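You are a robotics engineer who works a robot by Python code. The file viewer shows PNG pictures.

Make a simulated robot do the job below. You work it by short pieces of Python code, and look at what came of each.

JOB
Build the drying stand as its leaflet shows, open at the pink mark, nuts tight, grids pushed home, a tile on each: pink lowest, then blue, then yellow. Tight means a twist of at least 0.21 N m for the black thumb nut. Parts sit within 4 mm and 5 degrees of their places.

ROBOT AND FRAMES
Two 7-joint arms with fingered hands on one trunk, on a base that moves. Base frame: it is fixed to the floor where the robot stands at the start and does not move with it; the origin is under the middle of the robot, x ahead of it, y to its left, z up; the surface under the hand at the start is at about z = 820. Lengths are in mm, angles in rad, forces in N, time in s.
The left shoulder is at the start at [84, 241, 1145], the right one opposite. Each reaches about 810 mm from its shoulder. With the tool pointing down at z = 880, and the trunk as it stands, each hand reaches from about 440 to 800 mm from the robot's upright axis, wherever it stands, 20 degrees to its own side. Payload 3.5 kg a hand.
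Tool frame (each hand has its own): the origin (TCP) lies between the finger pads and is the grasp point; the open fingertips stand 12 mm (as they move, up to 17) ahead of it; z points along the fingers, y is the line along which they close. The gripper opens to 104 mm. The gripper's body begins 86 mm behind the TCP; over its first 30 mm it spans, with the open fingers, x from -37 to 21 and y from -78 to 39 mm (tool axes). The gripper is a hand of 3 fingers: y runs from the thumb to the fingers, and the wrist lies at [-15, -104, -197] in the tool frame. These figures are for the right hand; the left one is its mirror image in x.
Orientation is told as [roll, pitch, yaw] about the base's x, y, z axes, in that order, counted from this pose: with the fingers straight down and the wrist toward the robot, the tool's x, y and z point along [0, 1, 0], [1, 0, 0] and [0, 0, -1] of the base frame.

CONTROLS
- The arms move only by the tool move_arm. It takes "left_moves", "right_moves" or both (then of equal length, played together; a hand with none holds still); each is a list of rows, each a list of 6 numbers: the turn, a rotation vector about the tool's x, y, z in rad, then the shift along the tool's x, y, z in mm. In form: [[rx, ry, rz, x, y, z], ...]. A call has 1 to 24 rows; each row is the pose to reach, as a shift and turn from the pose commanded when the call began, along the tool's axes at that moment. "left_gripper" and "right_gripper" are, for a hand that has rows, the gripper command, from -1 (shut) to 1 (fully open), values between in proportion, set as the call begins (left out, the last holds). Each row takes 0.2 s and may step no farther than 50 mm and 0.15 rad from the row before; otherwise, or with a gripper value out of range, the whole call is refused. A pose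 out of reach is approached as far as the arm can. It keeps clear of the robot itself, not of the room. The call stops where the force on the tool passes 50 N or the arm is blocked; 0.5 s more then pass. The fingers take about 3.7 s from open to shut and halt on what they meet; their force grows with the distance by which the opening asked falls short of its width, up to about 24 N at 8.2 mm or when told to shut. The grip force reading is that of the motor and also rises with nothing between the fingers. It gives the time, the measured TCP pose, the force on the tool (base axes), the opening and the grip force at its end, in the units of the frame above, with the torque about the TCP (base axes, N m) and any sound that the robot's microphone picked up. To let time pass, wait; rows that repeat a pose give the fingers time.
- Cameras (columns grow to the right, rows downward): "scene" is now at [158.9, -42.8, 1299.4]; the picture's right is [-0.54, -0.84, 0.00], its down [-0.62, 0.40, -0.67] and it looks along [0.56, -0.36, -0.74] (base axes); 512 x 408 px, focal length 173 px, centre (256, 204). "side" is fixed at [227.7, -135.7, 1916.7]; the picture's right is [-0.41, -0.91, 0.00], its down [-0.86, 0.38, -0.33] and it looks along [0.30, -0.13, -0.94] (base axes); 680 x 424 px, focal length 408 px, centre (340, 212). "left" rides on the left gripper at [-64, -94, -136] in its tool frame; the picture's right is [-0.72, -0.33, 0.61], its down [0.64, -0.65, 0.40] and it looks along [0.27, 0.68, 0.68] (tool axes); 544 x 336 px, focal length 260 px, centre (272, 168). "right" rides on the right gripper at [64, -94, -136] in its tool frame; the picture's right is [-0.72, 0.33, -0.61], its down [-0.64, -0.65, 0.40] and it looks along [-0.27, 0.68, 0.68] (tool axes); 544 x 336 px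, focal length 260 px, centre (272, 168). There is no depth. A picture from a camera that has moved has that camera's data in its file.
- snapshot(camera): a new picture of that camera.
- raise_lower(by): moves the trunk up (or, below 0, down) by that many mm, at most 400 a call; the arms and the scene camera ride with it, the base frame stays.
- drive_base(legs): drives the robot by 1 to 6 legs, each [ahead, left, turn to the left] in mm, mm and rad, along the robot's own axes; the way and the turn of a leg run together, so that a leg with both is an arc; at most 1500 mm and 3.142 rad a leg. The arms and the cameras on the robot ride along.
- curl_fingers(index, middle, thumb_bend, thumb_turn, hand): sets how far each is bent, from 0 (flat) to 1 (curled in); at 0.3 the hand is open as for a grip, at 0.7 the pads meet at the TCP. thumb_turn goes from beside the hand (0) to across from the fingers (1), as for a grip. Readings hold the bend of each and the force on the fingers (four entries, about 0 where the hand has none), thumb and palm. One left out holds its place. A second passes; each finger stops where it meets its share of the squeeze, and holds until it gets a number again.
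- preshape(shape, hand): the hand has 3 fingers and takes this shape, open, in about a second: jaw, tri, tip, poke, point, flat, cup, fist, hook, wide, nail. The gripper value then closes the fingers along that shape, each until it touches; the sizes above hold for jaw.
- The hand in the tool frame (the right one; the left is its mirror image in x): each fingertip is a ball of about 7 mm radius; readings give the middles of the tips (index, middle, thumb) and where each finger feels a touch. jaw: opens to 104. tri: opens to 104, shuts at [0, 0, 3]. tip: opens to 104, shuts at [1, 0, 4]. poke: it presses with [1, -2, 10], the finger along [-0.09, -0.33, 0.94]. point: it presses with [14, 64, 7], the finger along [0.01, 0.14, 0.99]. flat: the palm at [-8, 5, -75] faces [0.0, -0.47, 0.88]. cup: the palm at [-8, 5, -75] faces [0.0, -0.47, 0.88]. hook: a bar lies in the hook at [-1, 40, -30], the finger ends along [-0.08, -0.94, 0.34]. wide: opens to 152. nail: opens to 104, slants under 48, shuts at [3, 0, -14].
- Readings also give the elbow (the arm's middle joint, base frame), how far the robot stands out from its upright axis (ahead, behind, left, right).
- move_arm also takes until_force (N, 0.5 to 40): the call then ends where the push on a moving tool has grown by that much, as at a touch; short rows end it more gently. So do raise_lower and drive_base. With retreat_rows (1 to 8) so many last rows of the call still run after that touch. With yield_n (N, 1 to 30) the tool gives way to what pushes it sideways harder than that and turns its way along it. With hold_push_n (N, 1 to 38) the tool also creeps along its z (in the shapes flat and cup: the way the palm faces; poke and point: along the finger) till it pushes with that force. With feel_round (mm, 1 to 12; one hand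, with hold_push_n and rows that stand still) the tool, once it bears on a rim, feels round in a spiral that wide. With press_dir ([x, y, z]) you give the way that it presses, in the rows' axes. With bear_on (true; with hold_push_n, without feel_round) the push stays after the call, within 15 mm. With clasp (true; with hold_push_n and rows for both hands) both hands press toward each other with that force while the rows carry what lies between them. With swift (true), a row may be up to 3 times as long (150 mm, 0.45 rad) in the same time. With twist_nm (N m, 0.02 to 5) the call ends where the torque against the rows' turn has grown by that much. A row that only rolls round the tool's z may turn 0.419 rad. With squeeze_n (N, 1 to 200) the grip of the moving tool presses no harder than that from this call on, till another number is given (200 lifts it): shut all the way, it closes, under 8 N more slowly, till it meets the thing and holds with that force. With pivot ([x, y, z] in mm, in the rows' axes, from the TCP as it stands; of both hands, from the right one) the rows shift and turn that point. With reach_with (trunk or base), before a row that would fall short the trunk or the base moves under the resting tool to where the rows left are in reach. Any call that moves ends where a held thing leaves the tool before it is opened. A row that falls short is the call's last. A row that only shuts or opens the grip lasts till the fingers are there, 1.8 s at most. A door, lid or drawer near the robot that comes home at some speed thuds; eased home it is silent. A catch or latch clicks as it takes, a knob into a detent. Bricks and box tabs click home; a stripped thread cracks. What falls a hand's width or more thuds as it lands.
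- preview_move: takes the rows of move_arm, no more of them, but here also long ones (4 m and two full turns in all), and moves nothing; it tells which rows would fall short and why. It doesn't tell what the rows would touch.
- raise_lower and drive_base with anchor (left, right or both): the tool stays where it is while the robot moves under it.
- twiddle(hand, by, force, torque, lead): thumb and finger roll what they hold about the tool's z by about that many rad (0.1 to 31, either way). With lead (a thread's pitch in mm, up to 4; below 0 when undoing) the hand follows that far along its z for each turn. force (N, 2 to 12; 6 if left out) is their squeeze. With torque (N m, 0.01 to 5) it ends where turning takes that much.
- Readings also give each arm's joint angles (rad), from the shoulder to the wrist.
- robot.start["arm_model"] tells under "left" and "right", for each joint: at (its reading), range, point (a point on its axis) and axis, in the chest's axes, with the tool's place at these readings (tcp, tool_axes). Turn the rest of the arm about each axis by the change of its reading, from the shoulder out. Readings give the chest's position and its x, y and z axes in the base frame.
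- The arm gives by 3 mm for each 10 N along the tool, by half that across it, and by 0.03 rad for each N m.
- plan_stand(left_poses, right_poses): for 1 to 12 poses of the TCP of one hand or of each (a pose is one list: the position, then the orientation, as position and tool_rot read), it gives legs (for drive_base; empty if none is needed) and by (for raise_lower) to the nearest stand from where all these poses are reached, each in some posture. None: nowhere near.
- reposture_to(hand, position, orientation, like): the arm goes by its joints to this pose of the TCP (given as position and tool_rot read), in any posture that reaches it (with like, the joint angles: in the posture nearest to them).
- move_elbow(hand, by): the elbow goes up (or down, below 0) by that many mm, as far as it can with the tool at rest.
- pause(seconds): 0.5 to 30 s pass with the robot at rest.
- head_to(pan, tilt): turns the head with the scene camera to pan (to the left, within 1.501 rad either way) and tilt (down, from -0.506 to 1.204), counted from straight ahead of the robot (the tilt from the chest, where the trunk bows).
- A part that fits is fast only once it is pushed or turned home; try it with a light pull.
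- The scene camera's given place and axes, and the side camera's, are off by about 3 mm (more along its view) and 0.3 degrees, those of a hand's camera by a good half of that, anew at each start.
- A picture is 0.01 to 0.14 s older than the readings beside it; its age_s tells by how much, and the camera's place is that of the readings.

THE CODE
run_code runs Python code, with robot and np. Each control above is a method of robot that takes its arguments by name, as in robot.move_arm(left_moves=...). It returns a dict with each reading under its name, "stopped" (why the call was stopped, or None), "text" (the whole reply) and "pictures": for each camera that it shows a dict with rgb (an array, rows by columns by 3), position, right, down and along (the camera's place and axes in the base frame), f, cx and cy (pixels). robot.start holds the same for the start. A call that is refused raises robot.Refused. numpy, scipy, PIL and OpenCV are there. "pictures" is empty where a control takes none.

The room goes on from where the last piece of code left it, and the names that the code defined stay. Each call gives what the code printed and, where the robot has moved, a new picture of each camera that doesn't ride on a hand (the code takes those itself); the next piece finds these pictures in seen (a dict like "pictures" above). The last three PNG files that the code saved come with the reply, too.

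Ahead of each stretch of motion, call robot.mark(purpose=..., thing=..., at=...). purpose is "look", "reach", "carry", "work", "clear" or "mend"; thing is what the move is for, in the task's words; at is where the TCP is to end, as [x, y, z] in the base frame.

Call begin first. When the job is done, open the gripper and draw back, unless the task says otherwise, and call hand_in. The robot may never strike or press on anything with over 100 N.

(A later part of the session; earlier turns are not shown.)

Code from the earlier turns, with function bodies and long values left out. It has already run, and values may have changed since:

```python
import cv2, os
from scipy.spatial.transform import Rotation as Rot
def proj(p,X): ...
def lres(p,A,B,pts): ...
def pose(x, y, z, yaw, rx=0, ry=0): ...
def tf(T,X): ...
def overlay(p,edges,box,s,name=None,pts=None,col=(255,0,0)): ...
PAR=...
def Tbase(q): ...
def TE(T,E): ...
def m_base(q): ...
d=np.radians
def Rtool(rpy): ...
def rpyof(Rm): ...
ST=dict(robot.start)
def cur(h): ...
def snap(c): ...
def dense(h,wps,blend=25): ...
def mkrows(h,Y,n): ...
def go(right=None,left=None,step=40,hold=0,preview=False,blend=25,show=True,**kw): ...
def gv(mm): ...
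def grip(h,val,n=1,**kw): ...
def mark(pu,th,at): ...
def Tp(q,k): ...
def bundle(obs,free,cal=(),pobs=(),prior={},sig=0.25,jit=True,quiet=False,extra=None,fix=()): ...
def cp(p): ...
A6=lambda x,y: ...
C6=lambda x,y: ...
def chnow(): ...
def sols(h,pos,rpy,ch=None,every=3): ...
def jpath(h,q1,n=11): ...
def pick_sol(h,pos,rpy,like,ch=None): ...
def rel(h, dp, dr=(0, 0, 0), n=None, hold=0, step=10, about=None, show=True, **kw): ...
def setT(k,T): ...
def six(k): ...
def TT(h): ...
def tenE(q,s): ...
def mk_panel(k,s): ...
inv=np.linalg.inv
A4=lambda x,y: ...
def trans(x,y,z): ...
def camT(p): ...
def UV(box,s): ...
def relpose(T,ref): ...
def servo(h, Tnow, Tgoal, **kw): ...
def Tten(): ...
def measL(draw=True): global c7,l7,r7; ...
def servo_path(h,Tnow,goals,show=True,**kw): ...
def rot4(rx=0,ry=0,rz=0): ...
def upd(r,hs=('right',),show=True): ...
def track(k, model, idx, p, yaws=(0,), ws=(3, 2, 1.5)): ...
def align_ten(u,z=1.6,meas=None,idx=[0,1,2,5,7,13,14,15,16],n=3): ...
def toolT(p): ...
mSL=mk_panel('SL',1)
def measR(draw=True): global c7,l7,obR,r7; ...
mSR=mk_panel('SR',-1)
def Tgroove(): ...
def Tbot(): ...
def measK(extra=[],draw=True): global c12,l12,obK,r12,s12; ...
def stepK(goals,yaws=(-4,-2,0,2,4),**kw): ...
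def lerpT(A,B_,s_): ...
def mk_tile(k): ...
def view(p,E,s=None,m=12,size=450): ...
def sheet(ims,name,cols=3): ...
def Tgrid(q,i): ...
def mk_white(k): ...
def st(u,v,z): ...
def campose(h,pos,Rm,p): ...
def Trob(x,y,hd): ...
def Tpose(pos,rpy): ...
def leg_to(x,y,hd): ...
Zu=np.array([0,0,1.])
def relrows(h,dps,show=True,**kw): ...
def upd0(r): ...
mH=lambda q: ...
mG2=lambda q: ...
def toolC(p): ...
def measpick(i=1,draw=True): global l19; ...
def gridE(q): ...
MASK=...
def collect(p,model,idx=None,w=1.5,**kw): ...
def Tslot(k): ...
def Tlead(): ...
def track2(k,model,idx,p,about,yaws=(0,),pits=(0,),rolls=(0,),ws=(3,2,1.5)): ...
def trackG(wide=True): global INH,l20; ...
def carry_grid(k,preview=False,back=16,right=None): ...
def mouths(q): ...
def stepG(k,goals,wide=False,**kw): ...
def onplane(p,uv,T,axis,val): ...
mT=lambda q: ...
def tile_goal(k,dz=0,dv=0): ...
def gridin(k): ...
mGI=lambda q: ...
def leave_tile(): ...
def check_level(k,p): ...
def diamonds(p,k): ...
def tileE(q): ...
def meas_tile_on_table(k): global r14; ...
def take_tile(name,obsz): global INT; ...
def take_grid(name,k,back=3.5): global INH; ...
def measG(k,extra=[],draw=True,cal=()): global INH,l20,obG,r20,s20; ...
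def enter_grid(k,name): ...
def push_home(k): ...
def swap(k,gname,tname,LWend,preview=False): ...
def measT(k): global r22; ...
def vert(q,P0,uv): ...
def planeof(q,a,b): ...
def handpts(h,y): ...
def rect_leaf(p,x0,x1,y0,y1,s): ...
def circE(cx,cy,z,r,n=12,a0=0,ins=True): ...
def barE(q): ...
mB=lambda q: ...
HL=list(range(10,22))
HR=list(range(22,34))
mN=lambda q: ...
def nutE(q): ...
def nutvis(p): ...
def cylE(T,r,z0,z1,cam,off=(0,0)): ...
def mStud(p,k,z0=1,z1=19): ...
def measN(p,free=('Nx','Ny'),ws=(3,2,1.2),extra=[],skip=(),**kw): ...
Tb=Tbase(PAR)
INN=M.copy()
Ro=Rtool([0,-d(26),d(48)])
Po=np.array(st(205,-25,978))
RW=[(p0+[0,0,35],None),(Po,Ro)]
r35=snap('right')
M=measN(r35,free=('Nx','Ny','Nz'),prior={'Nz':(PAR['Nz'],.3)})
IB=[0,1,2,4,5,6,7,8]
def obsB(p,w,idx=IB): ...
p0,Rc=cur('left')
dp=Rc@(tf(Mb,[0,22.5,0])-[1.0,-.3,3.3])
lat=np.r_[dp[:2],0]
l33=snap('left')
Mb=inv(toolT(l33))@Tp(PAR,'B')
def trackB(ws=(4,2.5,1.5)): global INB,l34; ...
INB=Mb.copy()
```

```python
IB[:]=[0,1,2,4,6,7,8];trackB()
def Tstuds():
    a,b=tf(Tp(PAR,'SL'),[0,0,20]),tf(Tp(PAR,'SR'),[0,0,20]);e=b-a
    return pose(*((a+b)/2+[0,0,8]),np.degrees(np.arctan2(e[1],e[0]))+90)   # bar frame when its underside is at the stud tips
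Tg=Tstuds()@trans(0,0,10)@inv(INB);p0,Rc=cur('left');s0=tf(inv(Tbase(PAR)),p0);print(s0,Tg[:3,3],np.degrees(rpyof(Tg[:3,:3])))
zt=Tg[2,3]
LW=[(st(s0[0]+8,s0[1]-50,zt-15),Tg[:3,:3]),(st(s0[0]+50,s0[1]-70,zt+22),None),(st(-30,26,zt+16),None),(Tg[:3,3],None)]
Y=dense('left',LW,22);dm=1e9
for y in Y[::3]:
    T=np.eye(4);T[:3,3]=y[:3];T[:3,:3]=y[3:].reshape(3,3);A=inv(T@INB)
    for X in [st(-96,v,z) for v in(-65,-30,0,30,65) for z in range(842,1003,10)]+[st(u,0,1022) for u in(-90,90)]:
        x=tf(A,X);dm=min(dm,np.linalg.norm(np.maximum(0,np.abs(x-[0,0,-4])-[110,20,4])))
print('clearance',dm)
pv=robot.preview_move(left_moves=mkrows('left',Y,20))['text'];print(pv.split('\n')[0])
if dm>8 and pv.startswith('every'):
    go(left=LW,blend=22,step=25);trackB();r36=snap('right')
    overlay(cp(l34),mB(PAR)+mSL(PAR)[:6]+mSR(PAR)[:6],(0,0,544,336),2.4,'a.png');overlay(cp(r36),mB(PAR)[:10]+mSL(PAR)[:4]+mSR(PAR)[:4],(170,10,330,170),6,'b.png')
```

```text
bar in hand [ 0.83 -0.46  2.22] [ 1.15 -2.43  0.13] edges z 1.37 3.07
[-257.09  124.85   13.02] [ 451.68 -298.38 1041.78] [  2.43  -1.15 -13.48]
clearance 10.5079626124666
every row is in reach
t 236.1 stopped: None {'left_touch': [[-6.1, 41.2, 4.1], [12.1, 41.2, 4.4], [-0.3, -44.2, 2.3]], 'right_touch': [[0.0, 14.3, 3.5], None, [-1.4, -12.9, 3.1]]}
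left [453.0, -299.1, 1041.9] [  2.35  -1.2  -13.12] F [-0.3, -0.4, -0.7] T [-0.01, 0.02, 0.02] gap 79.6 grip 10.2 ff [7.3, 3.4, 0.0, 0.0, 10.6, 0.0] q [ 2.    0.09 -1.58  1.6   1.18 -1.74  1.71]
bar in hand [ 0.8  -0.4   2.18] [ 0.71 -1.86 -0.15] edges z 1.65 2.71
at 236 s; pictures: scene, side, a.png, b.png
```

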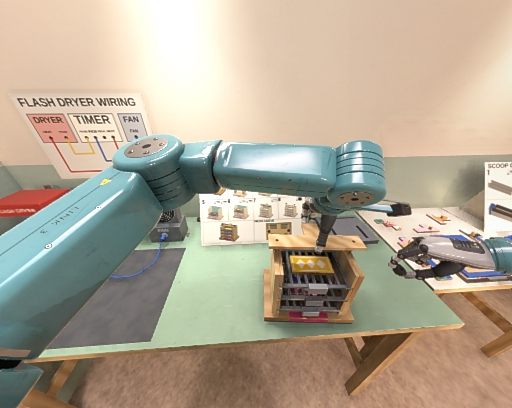

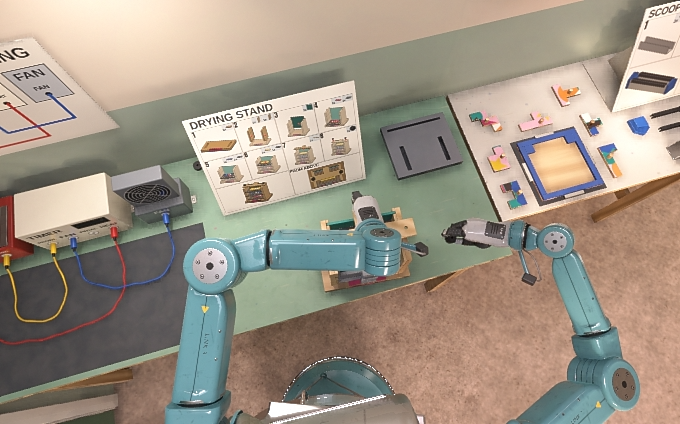

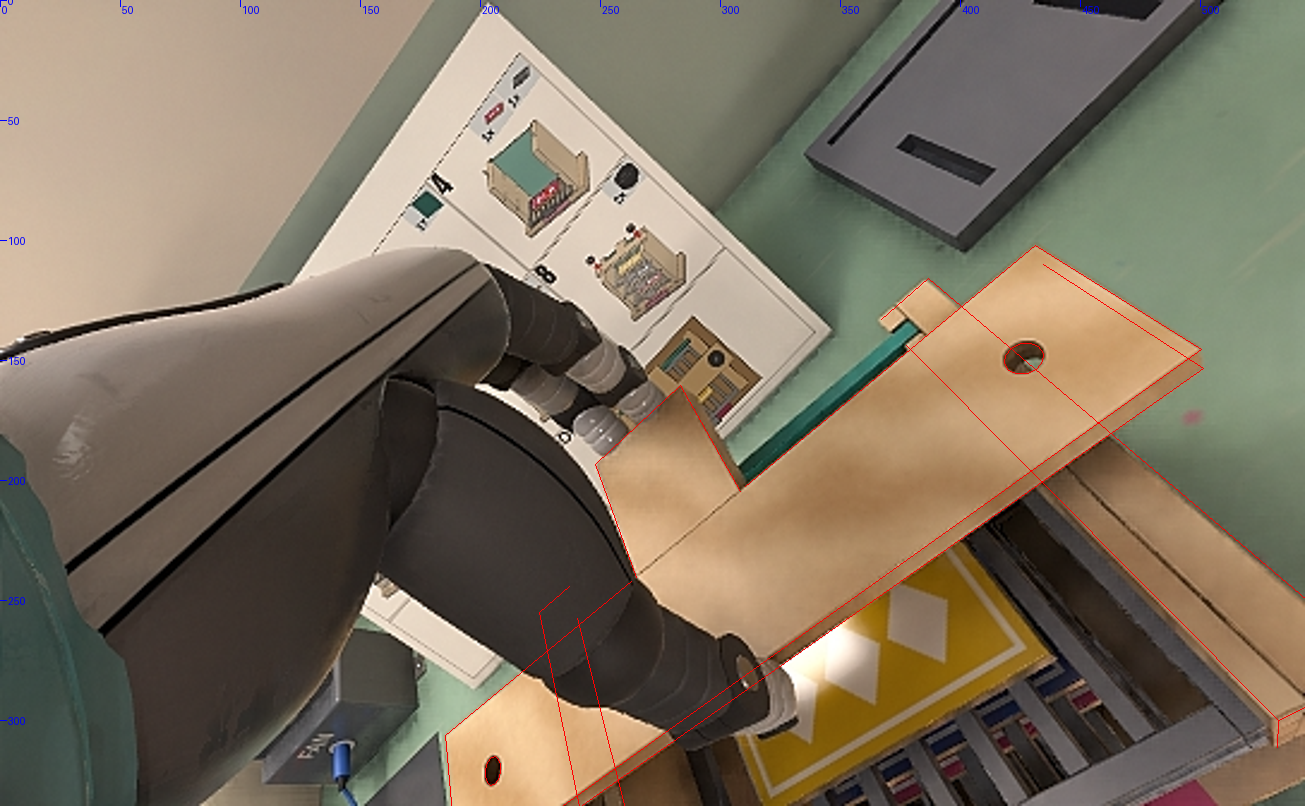

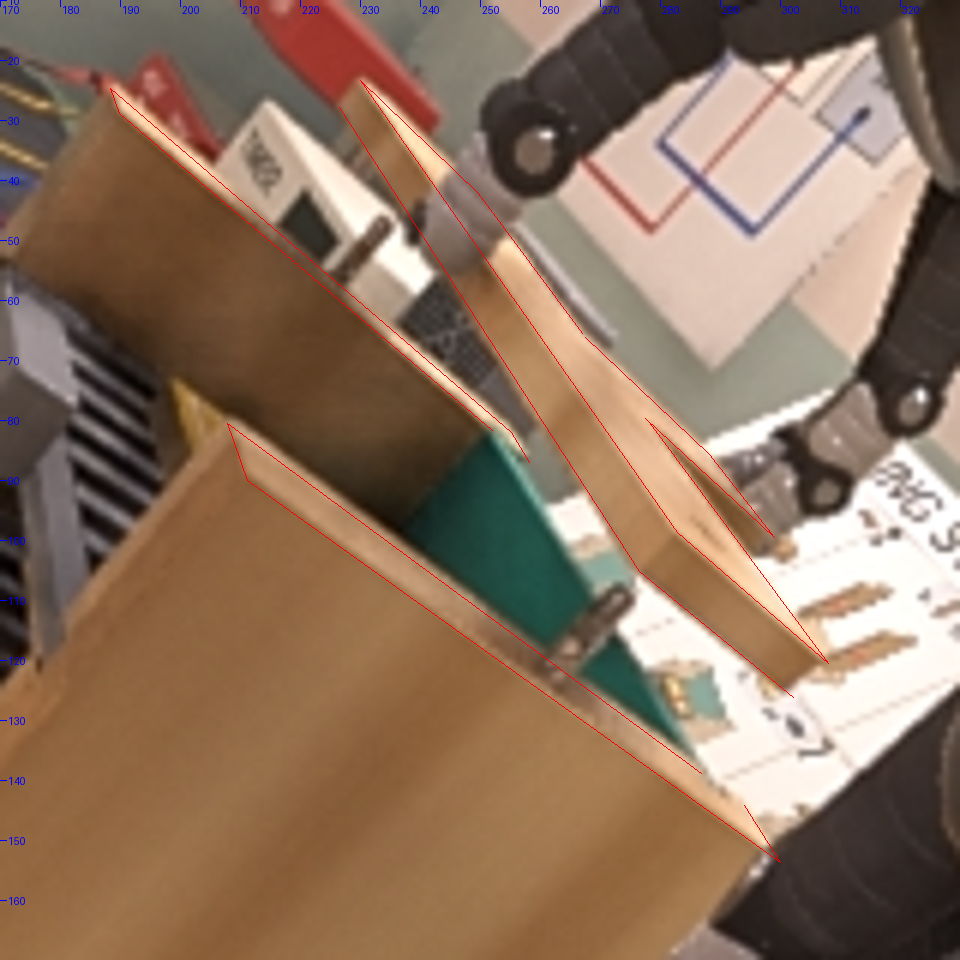

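```python
def mBv(q): return TE(Tp(q,'B'),[((x,y,0),(x,y,-8)) for x,y in((-110,-20),(110,-20),(110,20))]+[((-110,-20,0),(-45,-20,0)),((-110,-20,-8),(-45,-20,-8)),((10,-20,0),(110,-20,0)),((10,-20,-8),(110,-20,-8))])
def mSRp(q):
    h=q['pd']/2;s=-6-q['ps'];return TE(Tp(q,'SR'),[((6,-h,0),(6,-24,0)),((s,-h,0),(s,-24,0)),((6,56,0),(6,h,0)),((s,h,0),(6,h,0)),((s,-h,0),(6,-h,0))])
def mSLp(q):
    h=q['pd']/2;s=6+q['ps'];return TE(Tp(q,'SL'),[((-6,-h,0),(-6,-24,0)),((s,-40,0),(s,-12,0)),((-6,26,0),(-6,h,0)),((s,h,0),(-6,h,0)),((s,-h,0),(-6,-h,0))])
PS0={k:PAR[k] for k in six('SL')+six('SR')}
def measB(draw=True):
    global INB,r36,s36,obB
    trackB();r36=snap('right');s36=snap('side')
    for w in(2,1.3,1.0):
        obB=obsB(l34,w)+[collect(l34,mSRp,w=w+.5),collect(l34,mSLp,[1],w=w),collect(l34,mSL,[13],w=w),
            collect(r36,mB,[1,2,9],w=w),collect(r36,mBv,w=w,trim=1),collect(r36,mSR,[0,1,4,5],w=min(w,1.5)),collect(r36,mSL,[1,4],w=min(w,1.3)),collect(r36,m_base,[0,1],w=w),
            collect(r36,mStud(r36,'SL'),[0,1],w=min(w,1.3),chunk=4),collect(r36,mStud(r36,'SR'),[0,1],w=min(w,1.5),chunk=4),
            collect(s36,mB,[1,2,3],w=1.3),collect(s36,mSRp,[2,3],w=1.3),collect(s36,mSLp,[2,3],w=1.3)]
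        ex=['SLx','SLy','SRx','SRy','SRyaw']
        s_=bundle(obB,six('B')+ex,prior={k:(PS0[k],.35) for k in ex},quiet=True)
    Ts=Tstuds();TBn=Tp(PAR,'B')
    print('bar vs studs',relpose(TBn,Ts))
    for k,u in(('SL',-90),('SR',90)): print(k,'hole underside - stud tip',Ts[:3,:3].T@(tf(TBn,[u,0,-8])-tf(Tp(PAR,k),[0,0,20])))
    print('J',l34['J'],r36['J'])
    print('res',[(o[0]['cam'][0],[(i,round(float(np.median(lres(cp(o[0]),*o[1](PAR)[i],e))),1)) for i,e in o[2]]) for j,o in enumerate(obB) if j!=1])
    if draw:
        E=mB(PAR)+mBv(PAR)[:3]+mSRp(PAR)+mStud(l34,'SR')(PAR)[2:]
        sheet([np.array(overlay(cp(l34),e_,(400,120,460,180),10)) for e_ in(E,[])]+[np.array(overlay(cp(r36),mB(PAR)[:10]+mBv(PAR)[:3]+mStud(r36,'SL')(PAR)+mStud(r36,'SR')(PAR),b_,10)) for b_ in((205,15,265,75),(250,80,310,140))],'a.png',cols=2)
measB()
```

```text
bar in hand [ 0.8  -0.4   2.17] [ 0.7  -1.86 -0.16] edges z 1.65 2.7
bar vs studs (array([1.09, 1.35, 8.7 ]), array([0.91, 0.7 , 0.68]))
SL hole underside - stud tip [0.68 0.39 9.82]
SR hole underside - stud tip [1.3  2.56 7.59]
J [ 0.59  0.11 -0.17  0.06  0.05 -0.02] [ 0.35  1.31  0.03 -0.01  0.03 -0.07]
res [('l', [(0, -0.3), (1, 0.1), (2, 0.1), (4, -0.1), (7, 0.2), (8, 0.2)]), ('l', [(0, -0.0), (1, 0.1), (2, 0.0), (3, 0.1), (4, -0.3)]), ('l', []), ('l', [(13, 0.0)]), ('r', [(1, -0.1), (2, 0.3), (9, 0.3)]), ('r', [(0, -0.1), (1, -0.9), (2, 0.3), (3, 0.0), (4, 0.2), (5, -0.2), (6, 0.4)]), ('r', [(0, 0.2), (1, -0.4), (4, -0.0), (5, 0.2)]), ('r', [(1, 0.1), (4, -0.0)]), ('r', [(0, 0.1), (1, -0.1)]), ('r', [(0, 0.4), (1, -0.3)]), ('r', [(0, -0.0), (1, 0.6)]), ('s', [(1, -0.0), (2, 0.1), (3, 0.2)]), ('s', [(3, -0.0)]), ('s', [(2, 0.0), (3, 0.0)])]
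at 236 s; pictures: a.png
```

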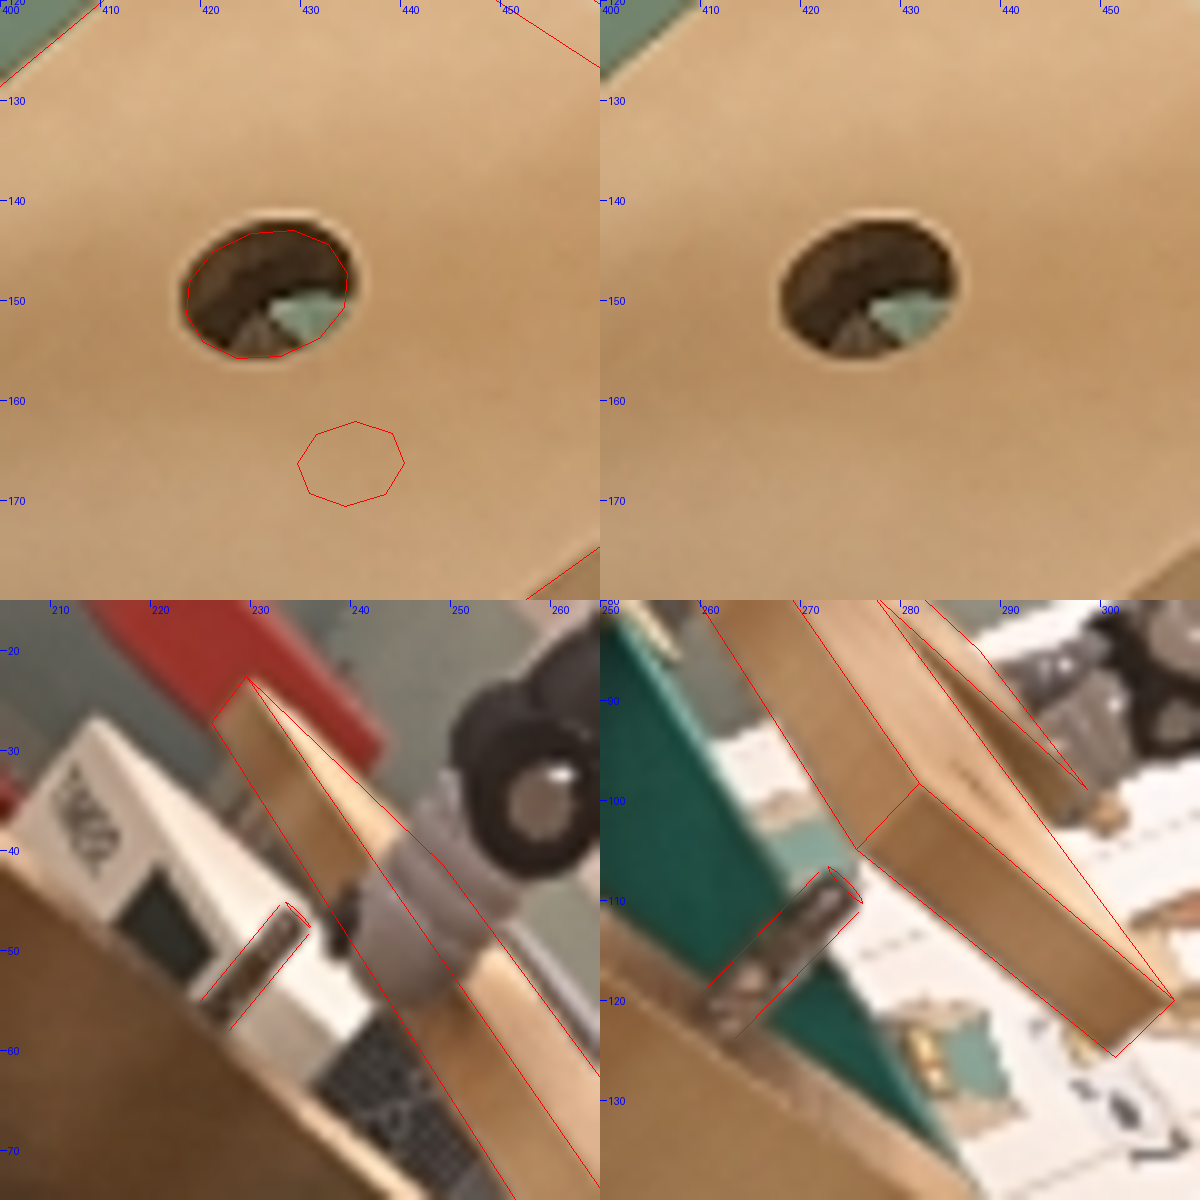

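```python
PAR['hr']=3.92;measB(False)
Ts=Tstuds();g0=inv(Ts)@Tp(PAR,'B');g1_=trans(0,0,2.5)
servo_path('left',Tp(PAR,'B'),[Ts@lerpT(g0,g1_,s_) for s_ in(.5,.85,1)])
measB()
def holeerr(): 
    Ts=Tstuds();return np.array([Ts[:3,:3].T@(tf(Tp(PAR,'B'),[u,0,-8])-tf(Tp(PAR,k),[0,0,20])) for k,u in(('SL',-90),('SR',90))])
e=holeerr()
if np.linalg.norm(e[:,:2],axis=1).max()<1.5:
    Ts=Tstuds()
    servo_path('left',Tp(PAR,'B'),[Ts@trans(0,0,z) for z in(1.5,0.5,-1,-3,-5,-8)],until_force=1.5)
    measB()
```

```text
bar in hand [ 0.61 -0.31  2.29] [ 0.71 -1.67 -0.27] edges z 1.76 2.82
bar vs studs (array([1.23, 1.37, 8.73]), array([0.86, 0.76, 0.74]))
SL hole underside - stud tip [0.79 0.31 9.93]
SR hole underside - stud tip [1.45 2.67 7.52]
J [ 0.47  0.2  -0.17  0.07  0.06 -0.05] [ 0.26  1.39  0.03 -0.    0.03 -0.05]
res [('l', [(0, -0.1), (1, -0.1), (2, 0.0), (4, -0.2), (7, 0.2), (8, 0.4)]), ('l', [(0, -0.0), (1, 0.1), (2, 0.0), (3, 0.1), (4, -0.2)]), ('l', []), ('l', [(13, 0.0)]), ('r', [(1, -0.1), (2, 0.3), (9, 0.3)]), ('r', [(0, -0.2), (1, -0.7), (2, 0.5), (3, 0.1), (4, 0.2), (5, -0.2), (6, 0.4)]), ('r', [(0, 0.2), (1, -0.4), (4, -0.1), (5, 0.2)]), ('r', [(1, 0.1), (4, -0.0)]), ('r', [(0, 0.1), (1, -0.2)]), ('r', [(0, 0.4), (1, -0.3)]), ('r', [(0, -0.0), (1, 0.5)]), ('s', [(1, -0.1), (2, 0.0), (3, 0.2)]), ('s', [(3, -0.0)]), ('s', [(2, -0.0), (3, 0.0)])]
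t 236.9 stopped: None {'left_touch': [[-6.2, 40.4, 3.9], [11.7, 40.3, 3.9], [-0.1, -43.7, 1.9]], 'right_touch': [[-0.5, 14.3, 4.1], None, [-1.3, -13.6, 2.4]]}
left [453.1, -297.8, 1035.3] [  1.72  -0.63 -13.81] F [0.5, -0.4, -0.8] T [-0.01, -0.01, -0.02] gap 79.6 grip 10.1 ff [7.3, 3.3, 0.0, 0.0, 10.7, 0.0] q [ 1.99  0.1  -1.57  1.62  1.17 -1.73  1.71]
bar in hand [ 0.61 -0.29  2.31] [ 0.72 -1.66 -0.28] edges z 1.77 2.85
bar vs studs (array([-0.07,  0.41,  3.67]), array([0.18, 0.2 , 0.03]))
SL hole underside - stud tip [-0.43  0.39  4.  ]
SR hole underside - stud tip [0.23 0.48 3.33]
J [-0.26 -0.65  0.07  0.11  0.02 -0.04] [ 0.27  1.48  0.15  0.01  0.02 -0.04]
res [('l', [(0, -0.1), (1, -0.1), (2, -0.0), (4, -0.1), (7, 0.2), (8, 0.4)]), ('l', [(0, -0.1), (1, 0.1), (2, -0.0), (3, 0.1), (4, -0.1)]), ('l', []), ('l', [(13, 0.0)]), ('r', [(1, -0.1), (2, 0.4), (9, 0.2)]), ('r', [(0, -0.4), (1, -0.1), (2, 0.5), (3, 0.1), (4, 0.2), (5, -0.2), (6, 0.3)]), ('r', [(0, 0.2), (1, -0.4), (4, -0.0), (5, 0.2)]), ('r', [(1, 0.2), (4, -0.0)]), ('r', [(0, 0.1), (1, -0.1)]), ('r', [(0, 0.5), (1, -0.5)]), ('r', [(0, 0.1), (1, 0.5)]), ('s', [(1, -0.0), (2, 0.1), (3, -0.0)]), ('s', [(3, -0.0)]), ('s', [(2, -0.0), (3, 0.1)])]
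t 238.4 stopped: None {'left_touch': [[-5.9, 40.7, 4.2], [10.7, 41.3, 3.8], [-0.3, -43.9, 3.0]], 'right_touch': [[0.1, 14.7, 3.8], None, [-1.3, -13.3, 3.4]]}
left [451.4, -297.8, 1023.8] [  1.32  -0.17 -13.69] F [0.1, -0.5, -0.8] T [-0.03, 0.0, 0.02] gap 79.9 grip 9.8 ff [7.8, 3.3, 0.0, 0.1, 11.0, 0.0] q [ 1.97  0.11 -1.58  1.63  1.16 -1.71  1.73]
bar in hand [ 0.42 -0.43  2.35] [ 0.81 -1.58  0.13] edges z 1.75 2.95
bar vs studs (array([ 0.19,  0.31, -8.2 ]), array([-0.48, -0.29, -0.5 ]))
SL hole underside - stud tip [-0.21  1.03 -8.65]
SR hole underside - stud tip [ 0.67 -0.54 -7.76]
J [ 0.09  0.68 -0.17  0.02  0.02  0.06] [ 0.27  1.49  0.27 -0.01  0.03 -0.03]
res [('l', [(0, -0.2), (1, -0.2), (2, -0.0), (4, -0.2), (7, 0.1), (8, 0.3)]), ('l', [(0, -0.2), (1, 0.2), (2, -0.0), (3, -0.1), (4, 0.0)]), ('l', []), ('l', [(13, -0.0)]), ('r', [(1, -0.3), (2, 0.3), (9, 0.5)]), ('r', [(0, 0.0), (1, -0.1), (2, 0.9), (3, 0.1), (4, 0.2), (5, -0.1), (6, 0.5)]), ('r', [(0, 0.1), (1, -0.4), (4, 0.0), (5, 0.2)]), ('r', [(1, 0.2), (4, 0.0)]), ('r', [(0, 0.1), (1, -0.2)]), ('r', [(0, 0.1), (1, 0.1)]), ('r', [(0, 0.8), (1, 0.5)]), ('s', [(1, 0.1), (2, 0.0), (3, 0.3)]), ('s', [(3, 0.1)]), ('s', [(2, -0.2), (3, -0.0)])]
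at 238 s; pictures: scene, side, a.png
```

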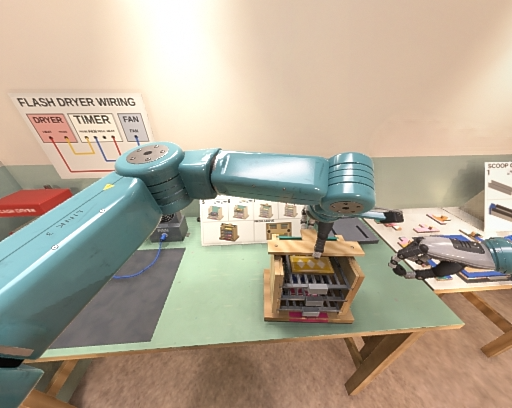

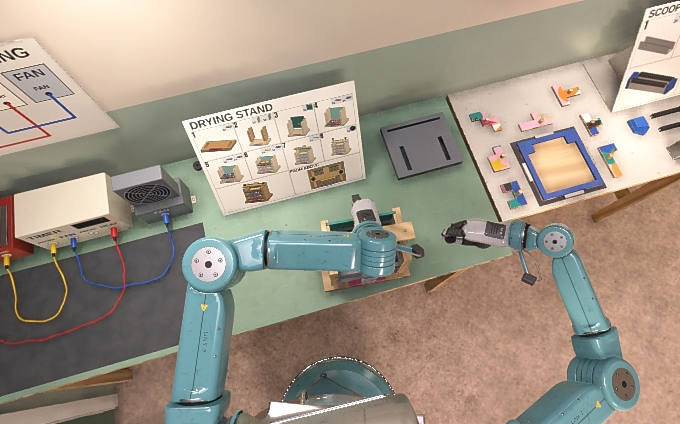

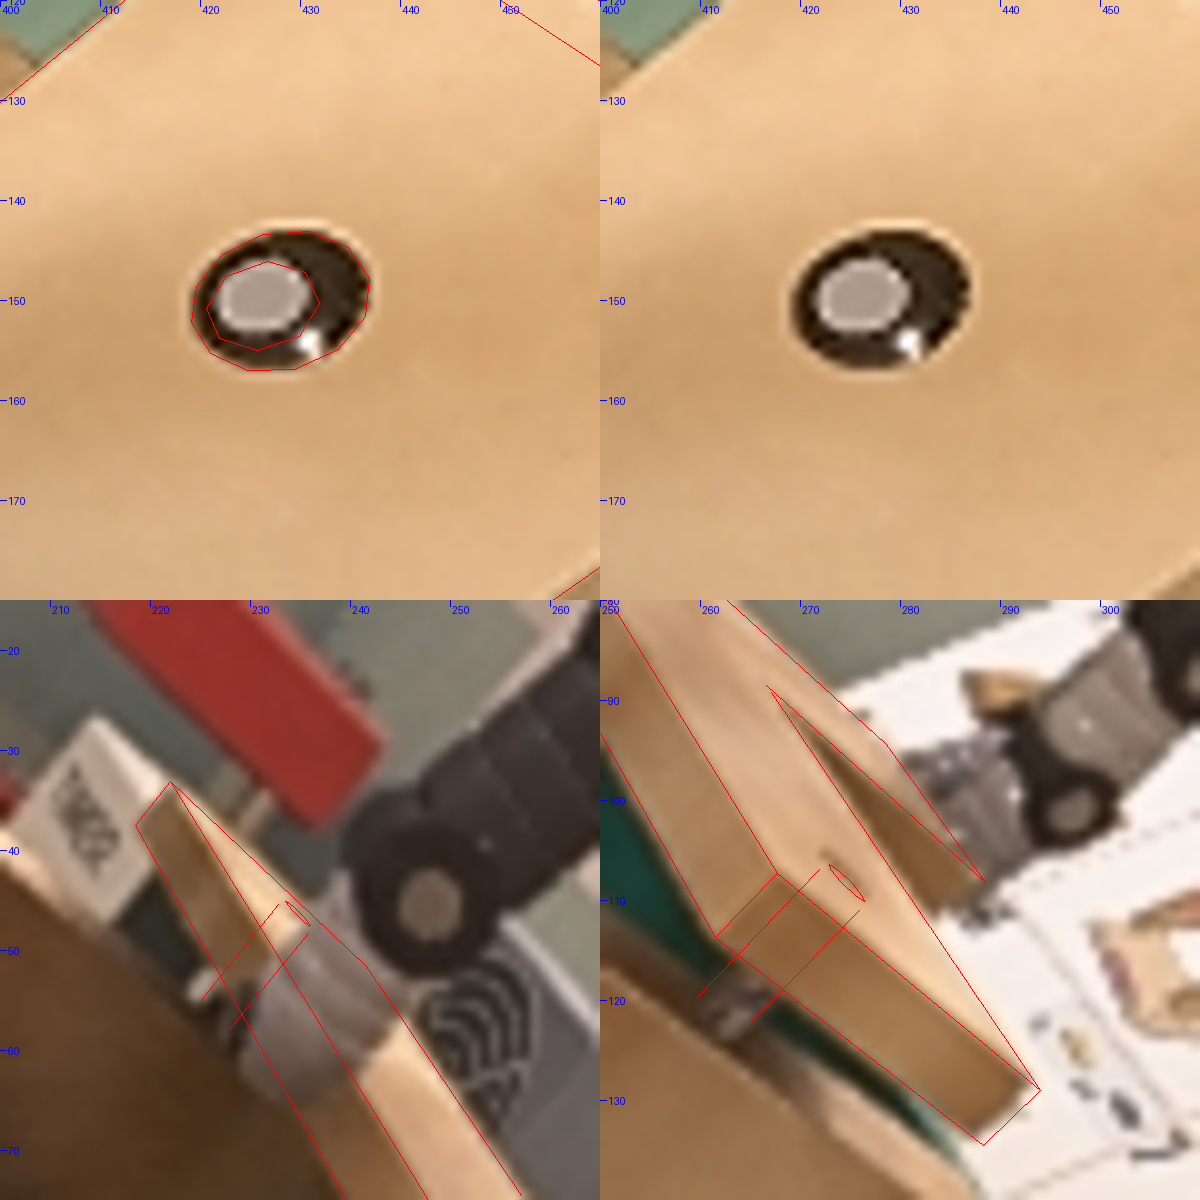

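```python
Ts=Tstuds()
servo_path('left',Tp(PAR,'B'),[Ts@trans(0,0,z)@rot4(rz=-.15) for z in(-11,-14,-17,-19,-20.5,-22,-23.5)],until_force=2.5)
measB()
overlay(cp(l34),mB(PAR)[:10],(0,0,544,336),2.4,'b.png')
```

```text
t 240.3 stopped: stopped in row 7 (left hand): the force on the tool changed by as much as was asked; the commanded pose now lies on the row's line, as far along as the tool got {'left_touch': [[-6.0, 40.8, 3.5], [10.2, 40.8, 4.7], [0.3, -44.6, 1.7]], 'right_touch': [[-0.5, 13.0, 3.7], None, [-1.7, -13.8, 2.6]]}
left [452.3, -297.3, 1011.9] [  1.83  -0.57 -13.81] F [0.4, -0.8, 1.1] T [-0.02, -0.01, 0.01] gap 80.2 grip 9.5 ff [7.7, 3.4, 0.0, 0.0, 11.1, 0.0] q [ 1.95  0.1  -1.6   1.64  1.13 -1.71  1.74]
bar in hand [ 0.48 -0.46  2.15] [ 0.81 -1.71  0.23] edges z 1.55 2.75
bar vs studs (array([ -0.33,  -0.28, -18.91]), array([ 0.  ,  0.12, -0.4 ]))
SL hole underside - stud tip [ -0.68   0.35 -18.7 ]
SR hole underside - stud tip [ -0.01  -0.92 -19.12]
J [-0.2  -0.47  0.19  0.06  0.03 -0.03] [ 0.35  1.34  0.   -0.01  0.02 -0.03]
res [('l', [(0, -0.2), (1, -0.2), (2, 0.0), (4, -0.3), (7, -0.1), (8, 0.4)]), ('l', [(0, -0.2), (1, 0.1), (2, 0.1), (3, 0.0), (4, -0.1)]), ('l', []), ('l', [(13, -0.0)]), ('r', [(1, -0.1), (2, 0.3), (9, 0.3)]), ('r', [(0, -0.2), (1, -0.6), (2, 0.3), (3, 0.0), (4, 0.4), (5, -0.2), (6, 0.3)]), ('r', [(0, 0.2), (1, -0.6), (4, -0.1), (5, 0.1)]), ('r', [(1, 0.1), (4, 0.0)]), ('r', [(0, 0.1), (1, -0.1)]), ('r', [(0, 0.2)]), ('r', [(0, 0.1), (1, -0.2)]), ('s', [(1, -0.1), (2, -0.0), (3, 0.3)]), ('s', [(3, -0.0)]), ('s', [(2, -0.1), (3, 0.0)])]
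at 240 s; pictures: scene, side, a.png, b.png
```

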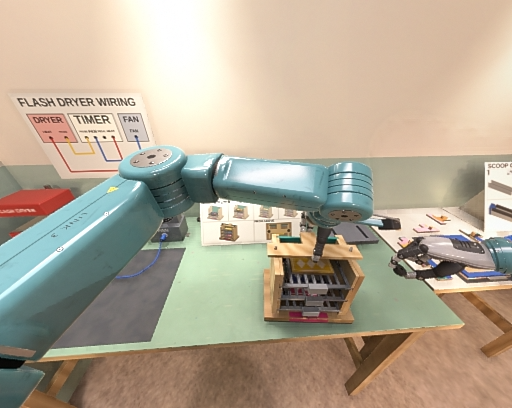

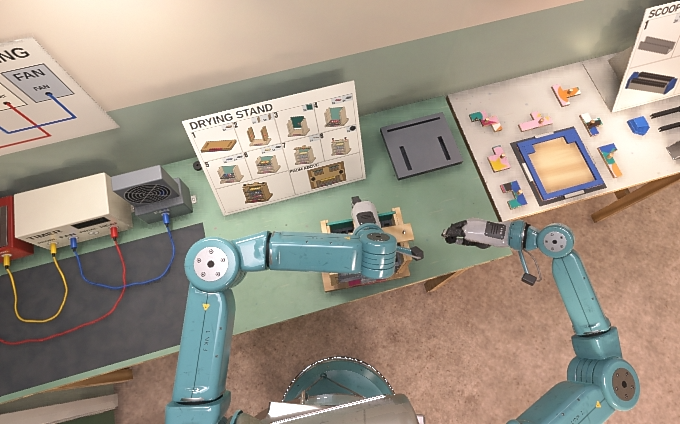

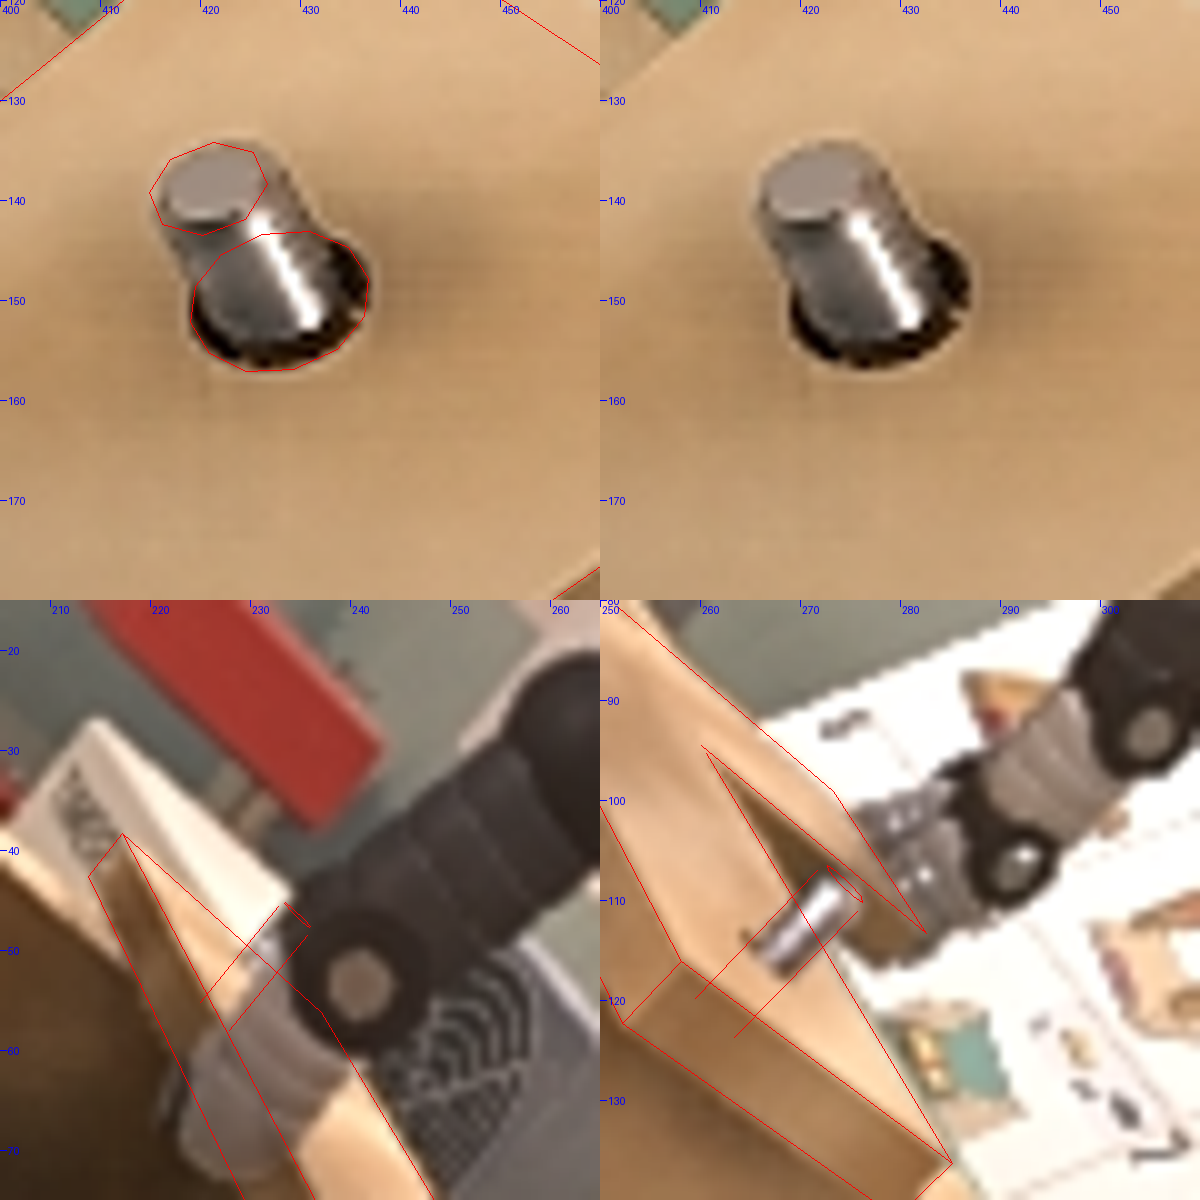

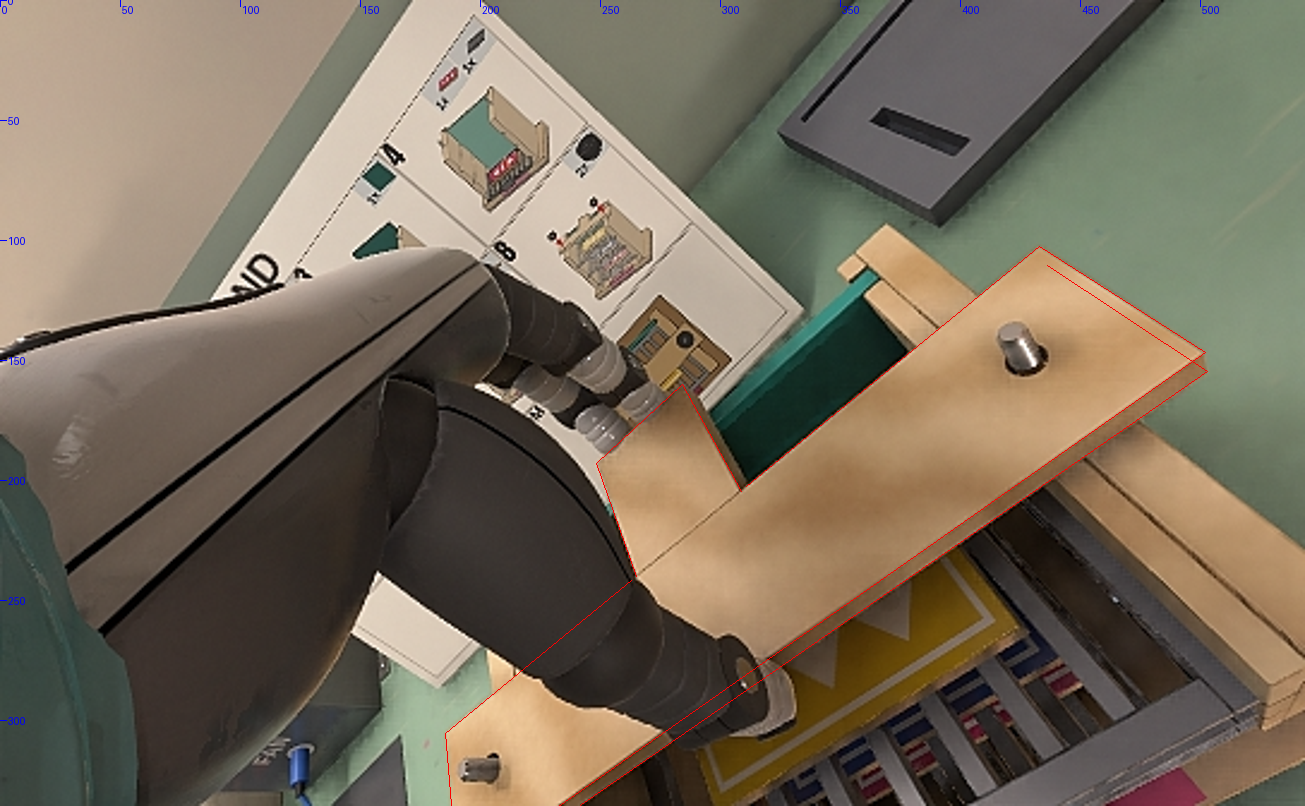

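```python
res=[]
for u in(-180,-200,-220):
 for v in(-80,-50,-20,10):
  for z in(930,950,970,990):
   for yaw in(-30,-40,-50,-60,-70):
    for pit in(0,10,20,30):
        Rm=Rtool([0,-d(pit),d(yaw)]);P=np.array(st(u,v,z));q=campose('left',P,Rm,l34);ok=True
        for X in(st(90,0,1005),st(90,0,1045),st(110,20,1030),st(0,-20,1010)):
            uv=proj(q,X)
            if not(10<uv[0]<534 and 8<uv[1]<326) or cv2.pointPolygonTest(MASK['left'],(float(uv[0]),float(uv[1])),True)>-8: ok=False
        H_=tf(inv(Tb),P+np.array([[-24,74,0],[28,74,0],[-24,74,-40],[-90,-94,-136]])@Rm.T)
        if H_[:,0].max()>-135: ok=False
        if ok:
            c=tf(inv(Tb),q['position']);c[2]=q['position'][2]
            if 1045<c[2]<1090: res.append((round(np.hypot(c[0]-90,c[1])+pit*2-yaw*1),u,v,z,yaw,pit,c.round()))
res.sort(key=lambda x:x[0])
for r_ in res[:10]: print(r_)
```

```text
(526, -200, -50, 990, -60, 30, array([-264., -198., 1061.]))
(535, -220, -50, 990, -70, 20, array([-297., -177., 1085.]))
(541, -200, -80, 990, -60, 30, array([-264., -228., 1061.]))
(543, -220, -50, 990, -60, 30, array([-284., -198., 1061.]))
(548, -220, 10, 990, -70, 30, array([-309., -125., 1061.]))
(549, -220, -80, 970, -70, 20, array([-297., -207., 1065.]))
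(549, -220, -80, 990, -70, 20, array([-297., -207., 1085.]))
(558, -220, -80, 990, -60, 30, array([-284., -228., 1061.]))
(558, -220, -20, 990, -70, 30, array([-309., -155., 1061.]))
(570, -220, -50, 990, -70, 30, array([-309., -185., 1061.]))
at 240 s; pictures: none, as the robot has not moved
```

```python
p0,Rc=cur('left');Rl=Rtool([0,-d(12),d(-38)]);Pl=np.array(st(-140,25,1062))
print(proj(campose('left',Pl,Rl,l34),[st(90,0,1045),st(110,20,1010),st(110,-20,1010)]))
LW=[(p0+[0,0,42],None),(Pl,Rl)]
SRt=tf(Tp(PAR,'SR'),[0,0,19.5]);Rn=Rtool([0,0,d(22)])
q0,_=cur('right')
RW=[(st(195,-20,1035),[0,-d(14),d(38)]),(st(140,-8,1058),Rn),(SRt+[0,0,36],None),(SRt+[0,0,14+6],None)]
YL,YR=dense('left',LW,12),dense('right',RW,12)
dmin=min(np.linalg.norm(handpts('left',YL[int(s_*(len(YL)-1))])[:,None]-handpts('right',YR[int(s_*(len(YR)-1))])[None],axis=2).min() for s_ in np.linspace(0,1,30))
pv=robot.preview_move(left_moves=mkrows('left',YL,18),right_moves=mkrows('right',YR,18))['text'];print(dmin,pv.split('\n')[0])
if pv.startswith('every') and dmin>110:
    mark('clear','top bar',Pl);grip('left',gv(96))
    if ST['left_finger_gap']>88:
        mark('carry','black thumb nut',SRt+[0,0,14])
        go(left=LW,right=RW,blend=12,step=22)
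        l37=snap('left');r37=snap('right');setT('N',toolT(r37)@INN)
        overlay(cp(l37),mB(PAR)[:10]+mN(PAR),(0,0,544,336),2.4,'a.png');overlay(cp(r37),mB(PAR)+mN(PAR)+mStud(r37,'SR',9,19)(PAR),(130,120,370,336),4.5,'b.png')
```

```text
[[505.66 -28.84]
 [496.32   1.64]
 [564.19 -15.39]]
165.01992832029475 every row is in reach
t 241.8 stopped: None {'left_mean force': [0.19, 0.09, 0.25], 'right_mean force': [-0.01, -0.25, -0.09], 'right_touch': [[-0.3, 13.5, 3.3], None, [-0.9, -14.4, 2.6]]}
left [452.3, -297.4, 1011.7] [  1.78  -0.57 -13.81] F [-0.4, 0.1, -0.2] T [0.0, -0.01, 0.0] gap 94.3 grip 0.1 ff [0.0, 0.1, 0.1, 0.0, 0.1, 0.0] q [ 1.95  0.1  -1.6   1.64  1.13 -1.71  1.74]
t 245.4 stopped: None {'right_touch': [[-0.2, 13.1, 3.8], None, [-1.6, -13.7, 2.5]]}
right [408.1, -379.4, 1041.4] [-0.23 -0.17 22.29] F [-0.1, -0.3, -0.3] T [0.01, -0.02, 0.05] gap 25.5 grip 6.5 ff [4.9, 0.0, 0.1, 0.0, 4.7, 0.0] q [ 1.67  0.72 -1.17  1.83  1.46 -1.29  0.22]
left [486.3, -161.2, 1063.4] [ -0.23 -12.03 -37.93] F [0.8, 0.5, 0.1] T [-0.01, -0.02, 0.0] gap 94.0 grip 0.0 ff [0.0, 0.0, 0.2, 0.0, 0.1, 0.0] q [ 2.    0.79 -1.51  2.3   1.03 -1.45  1.38]
at 245 s; pictures: scene, side, a.png, b.png
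```

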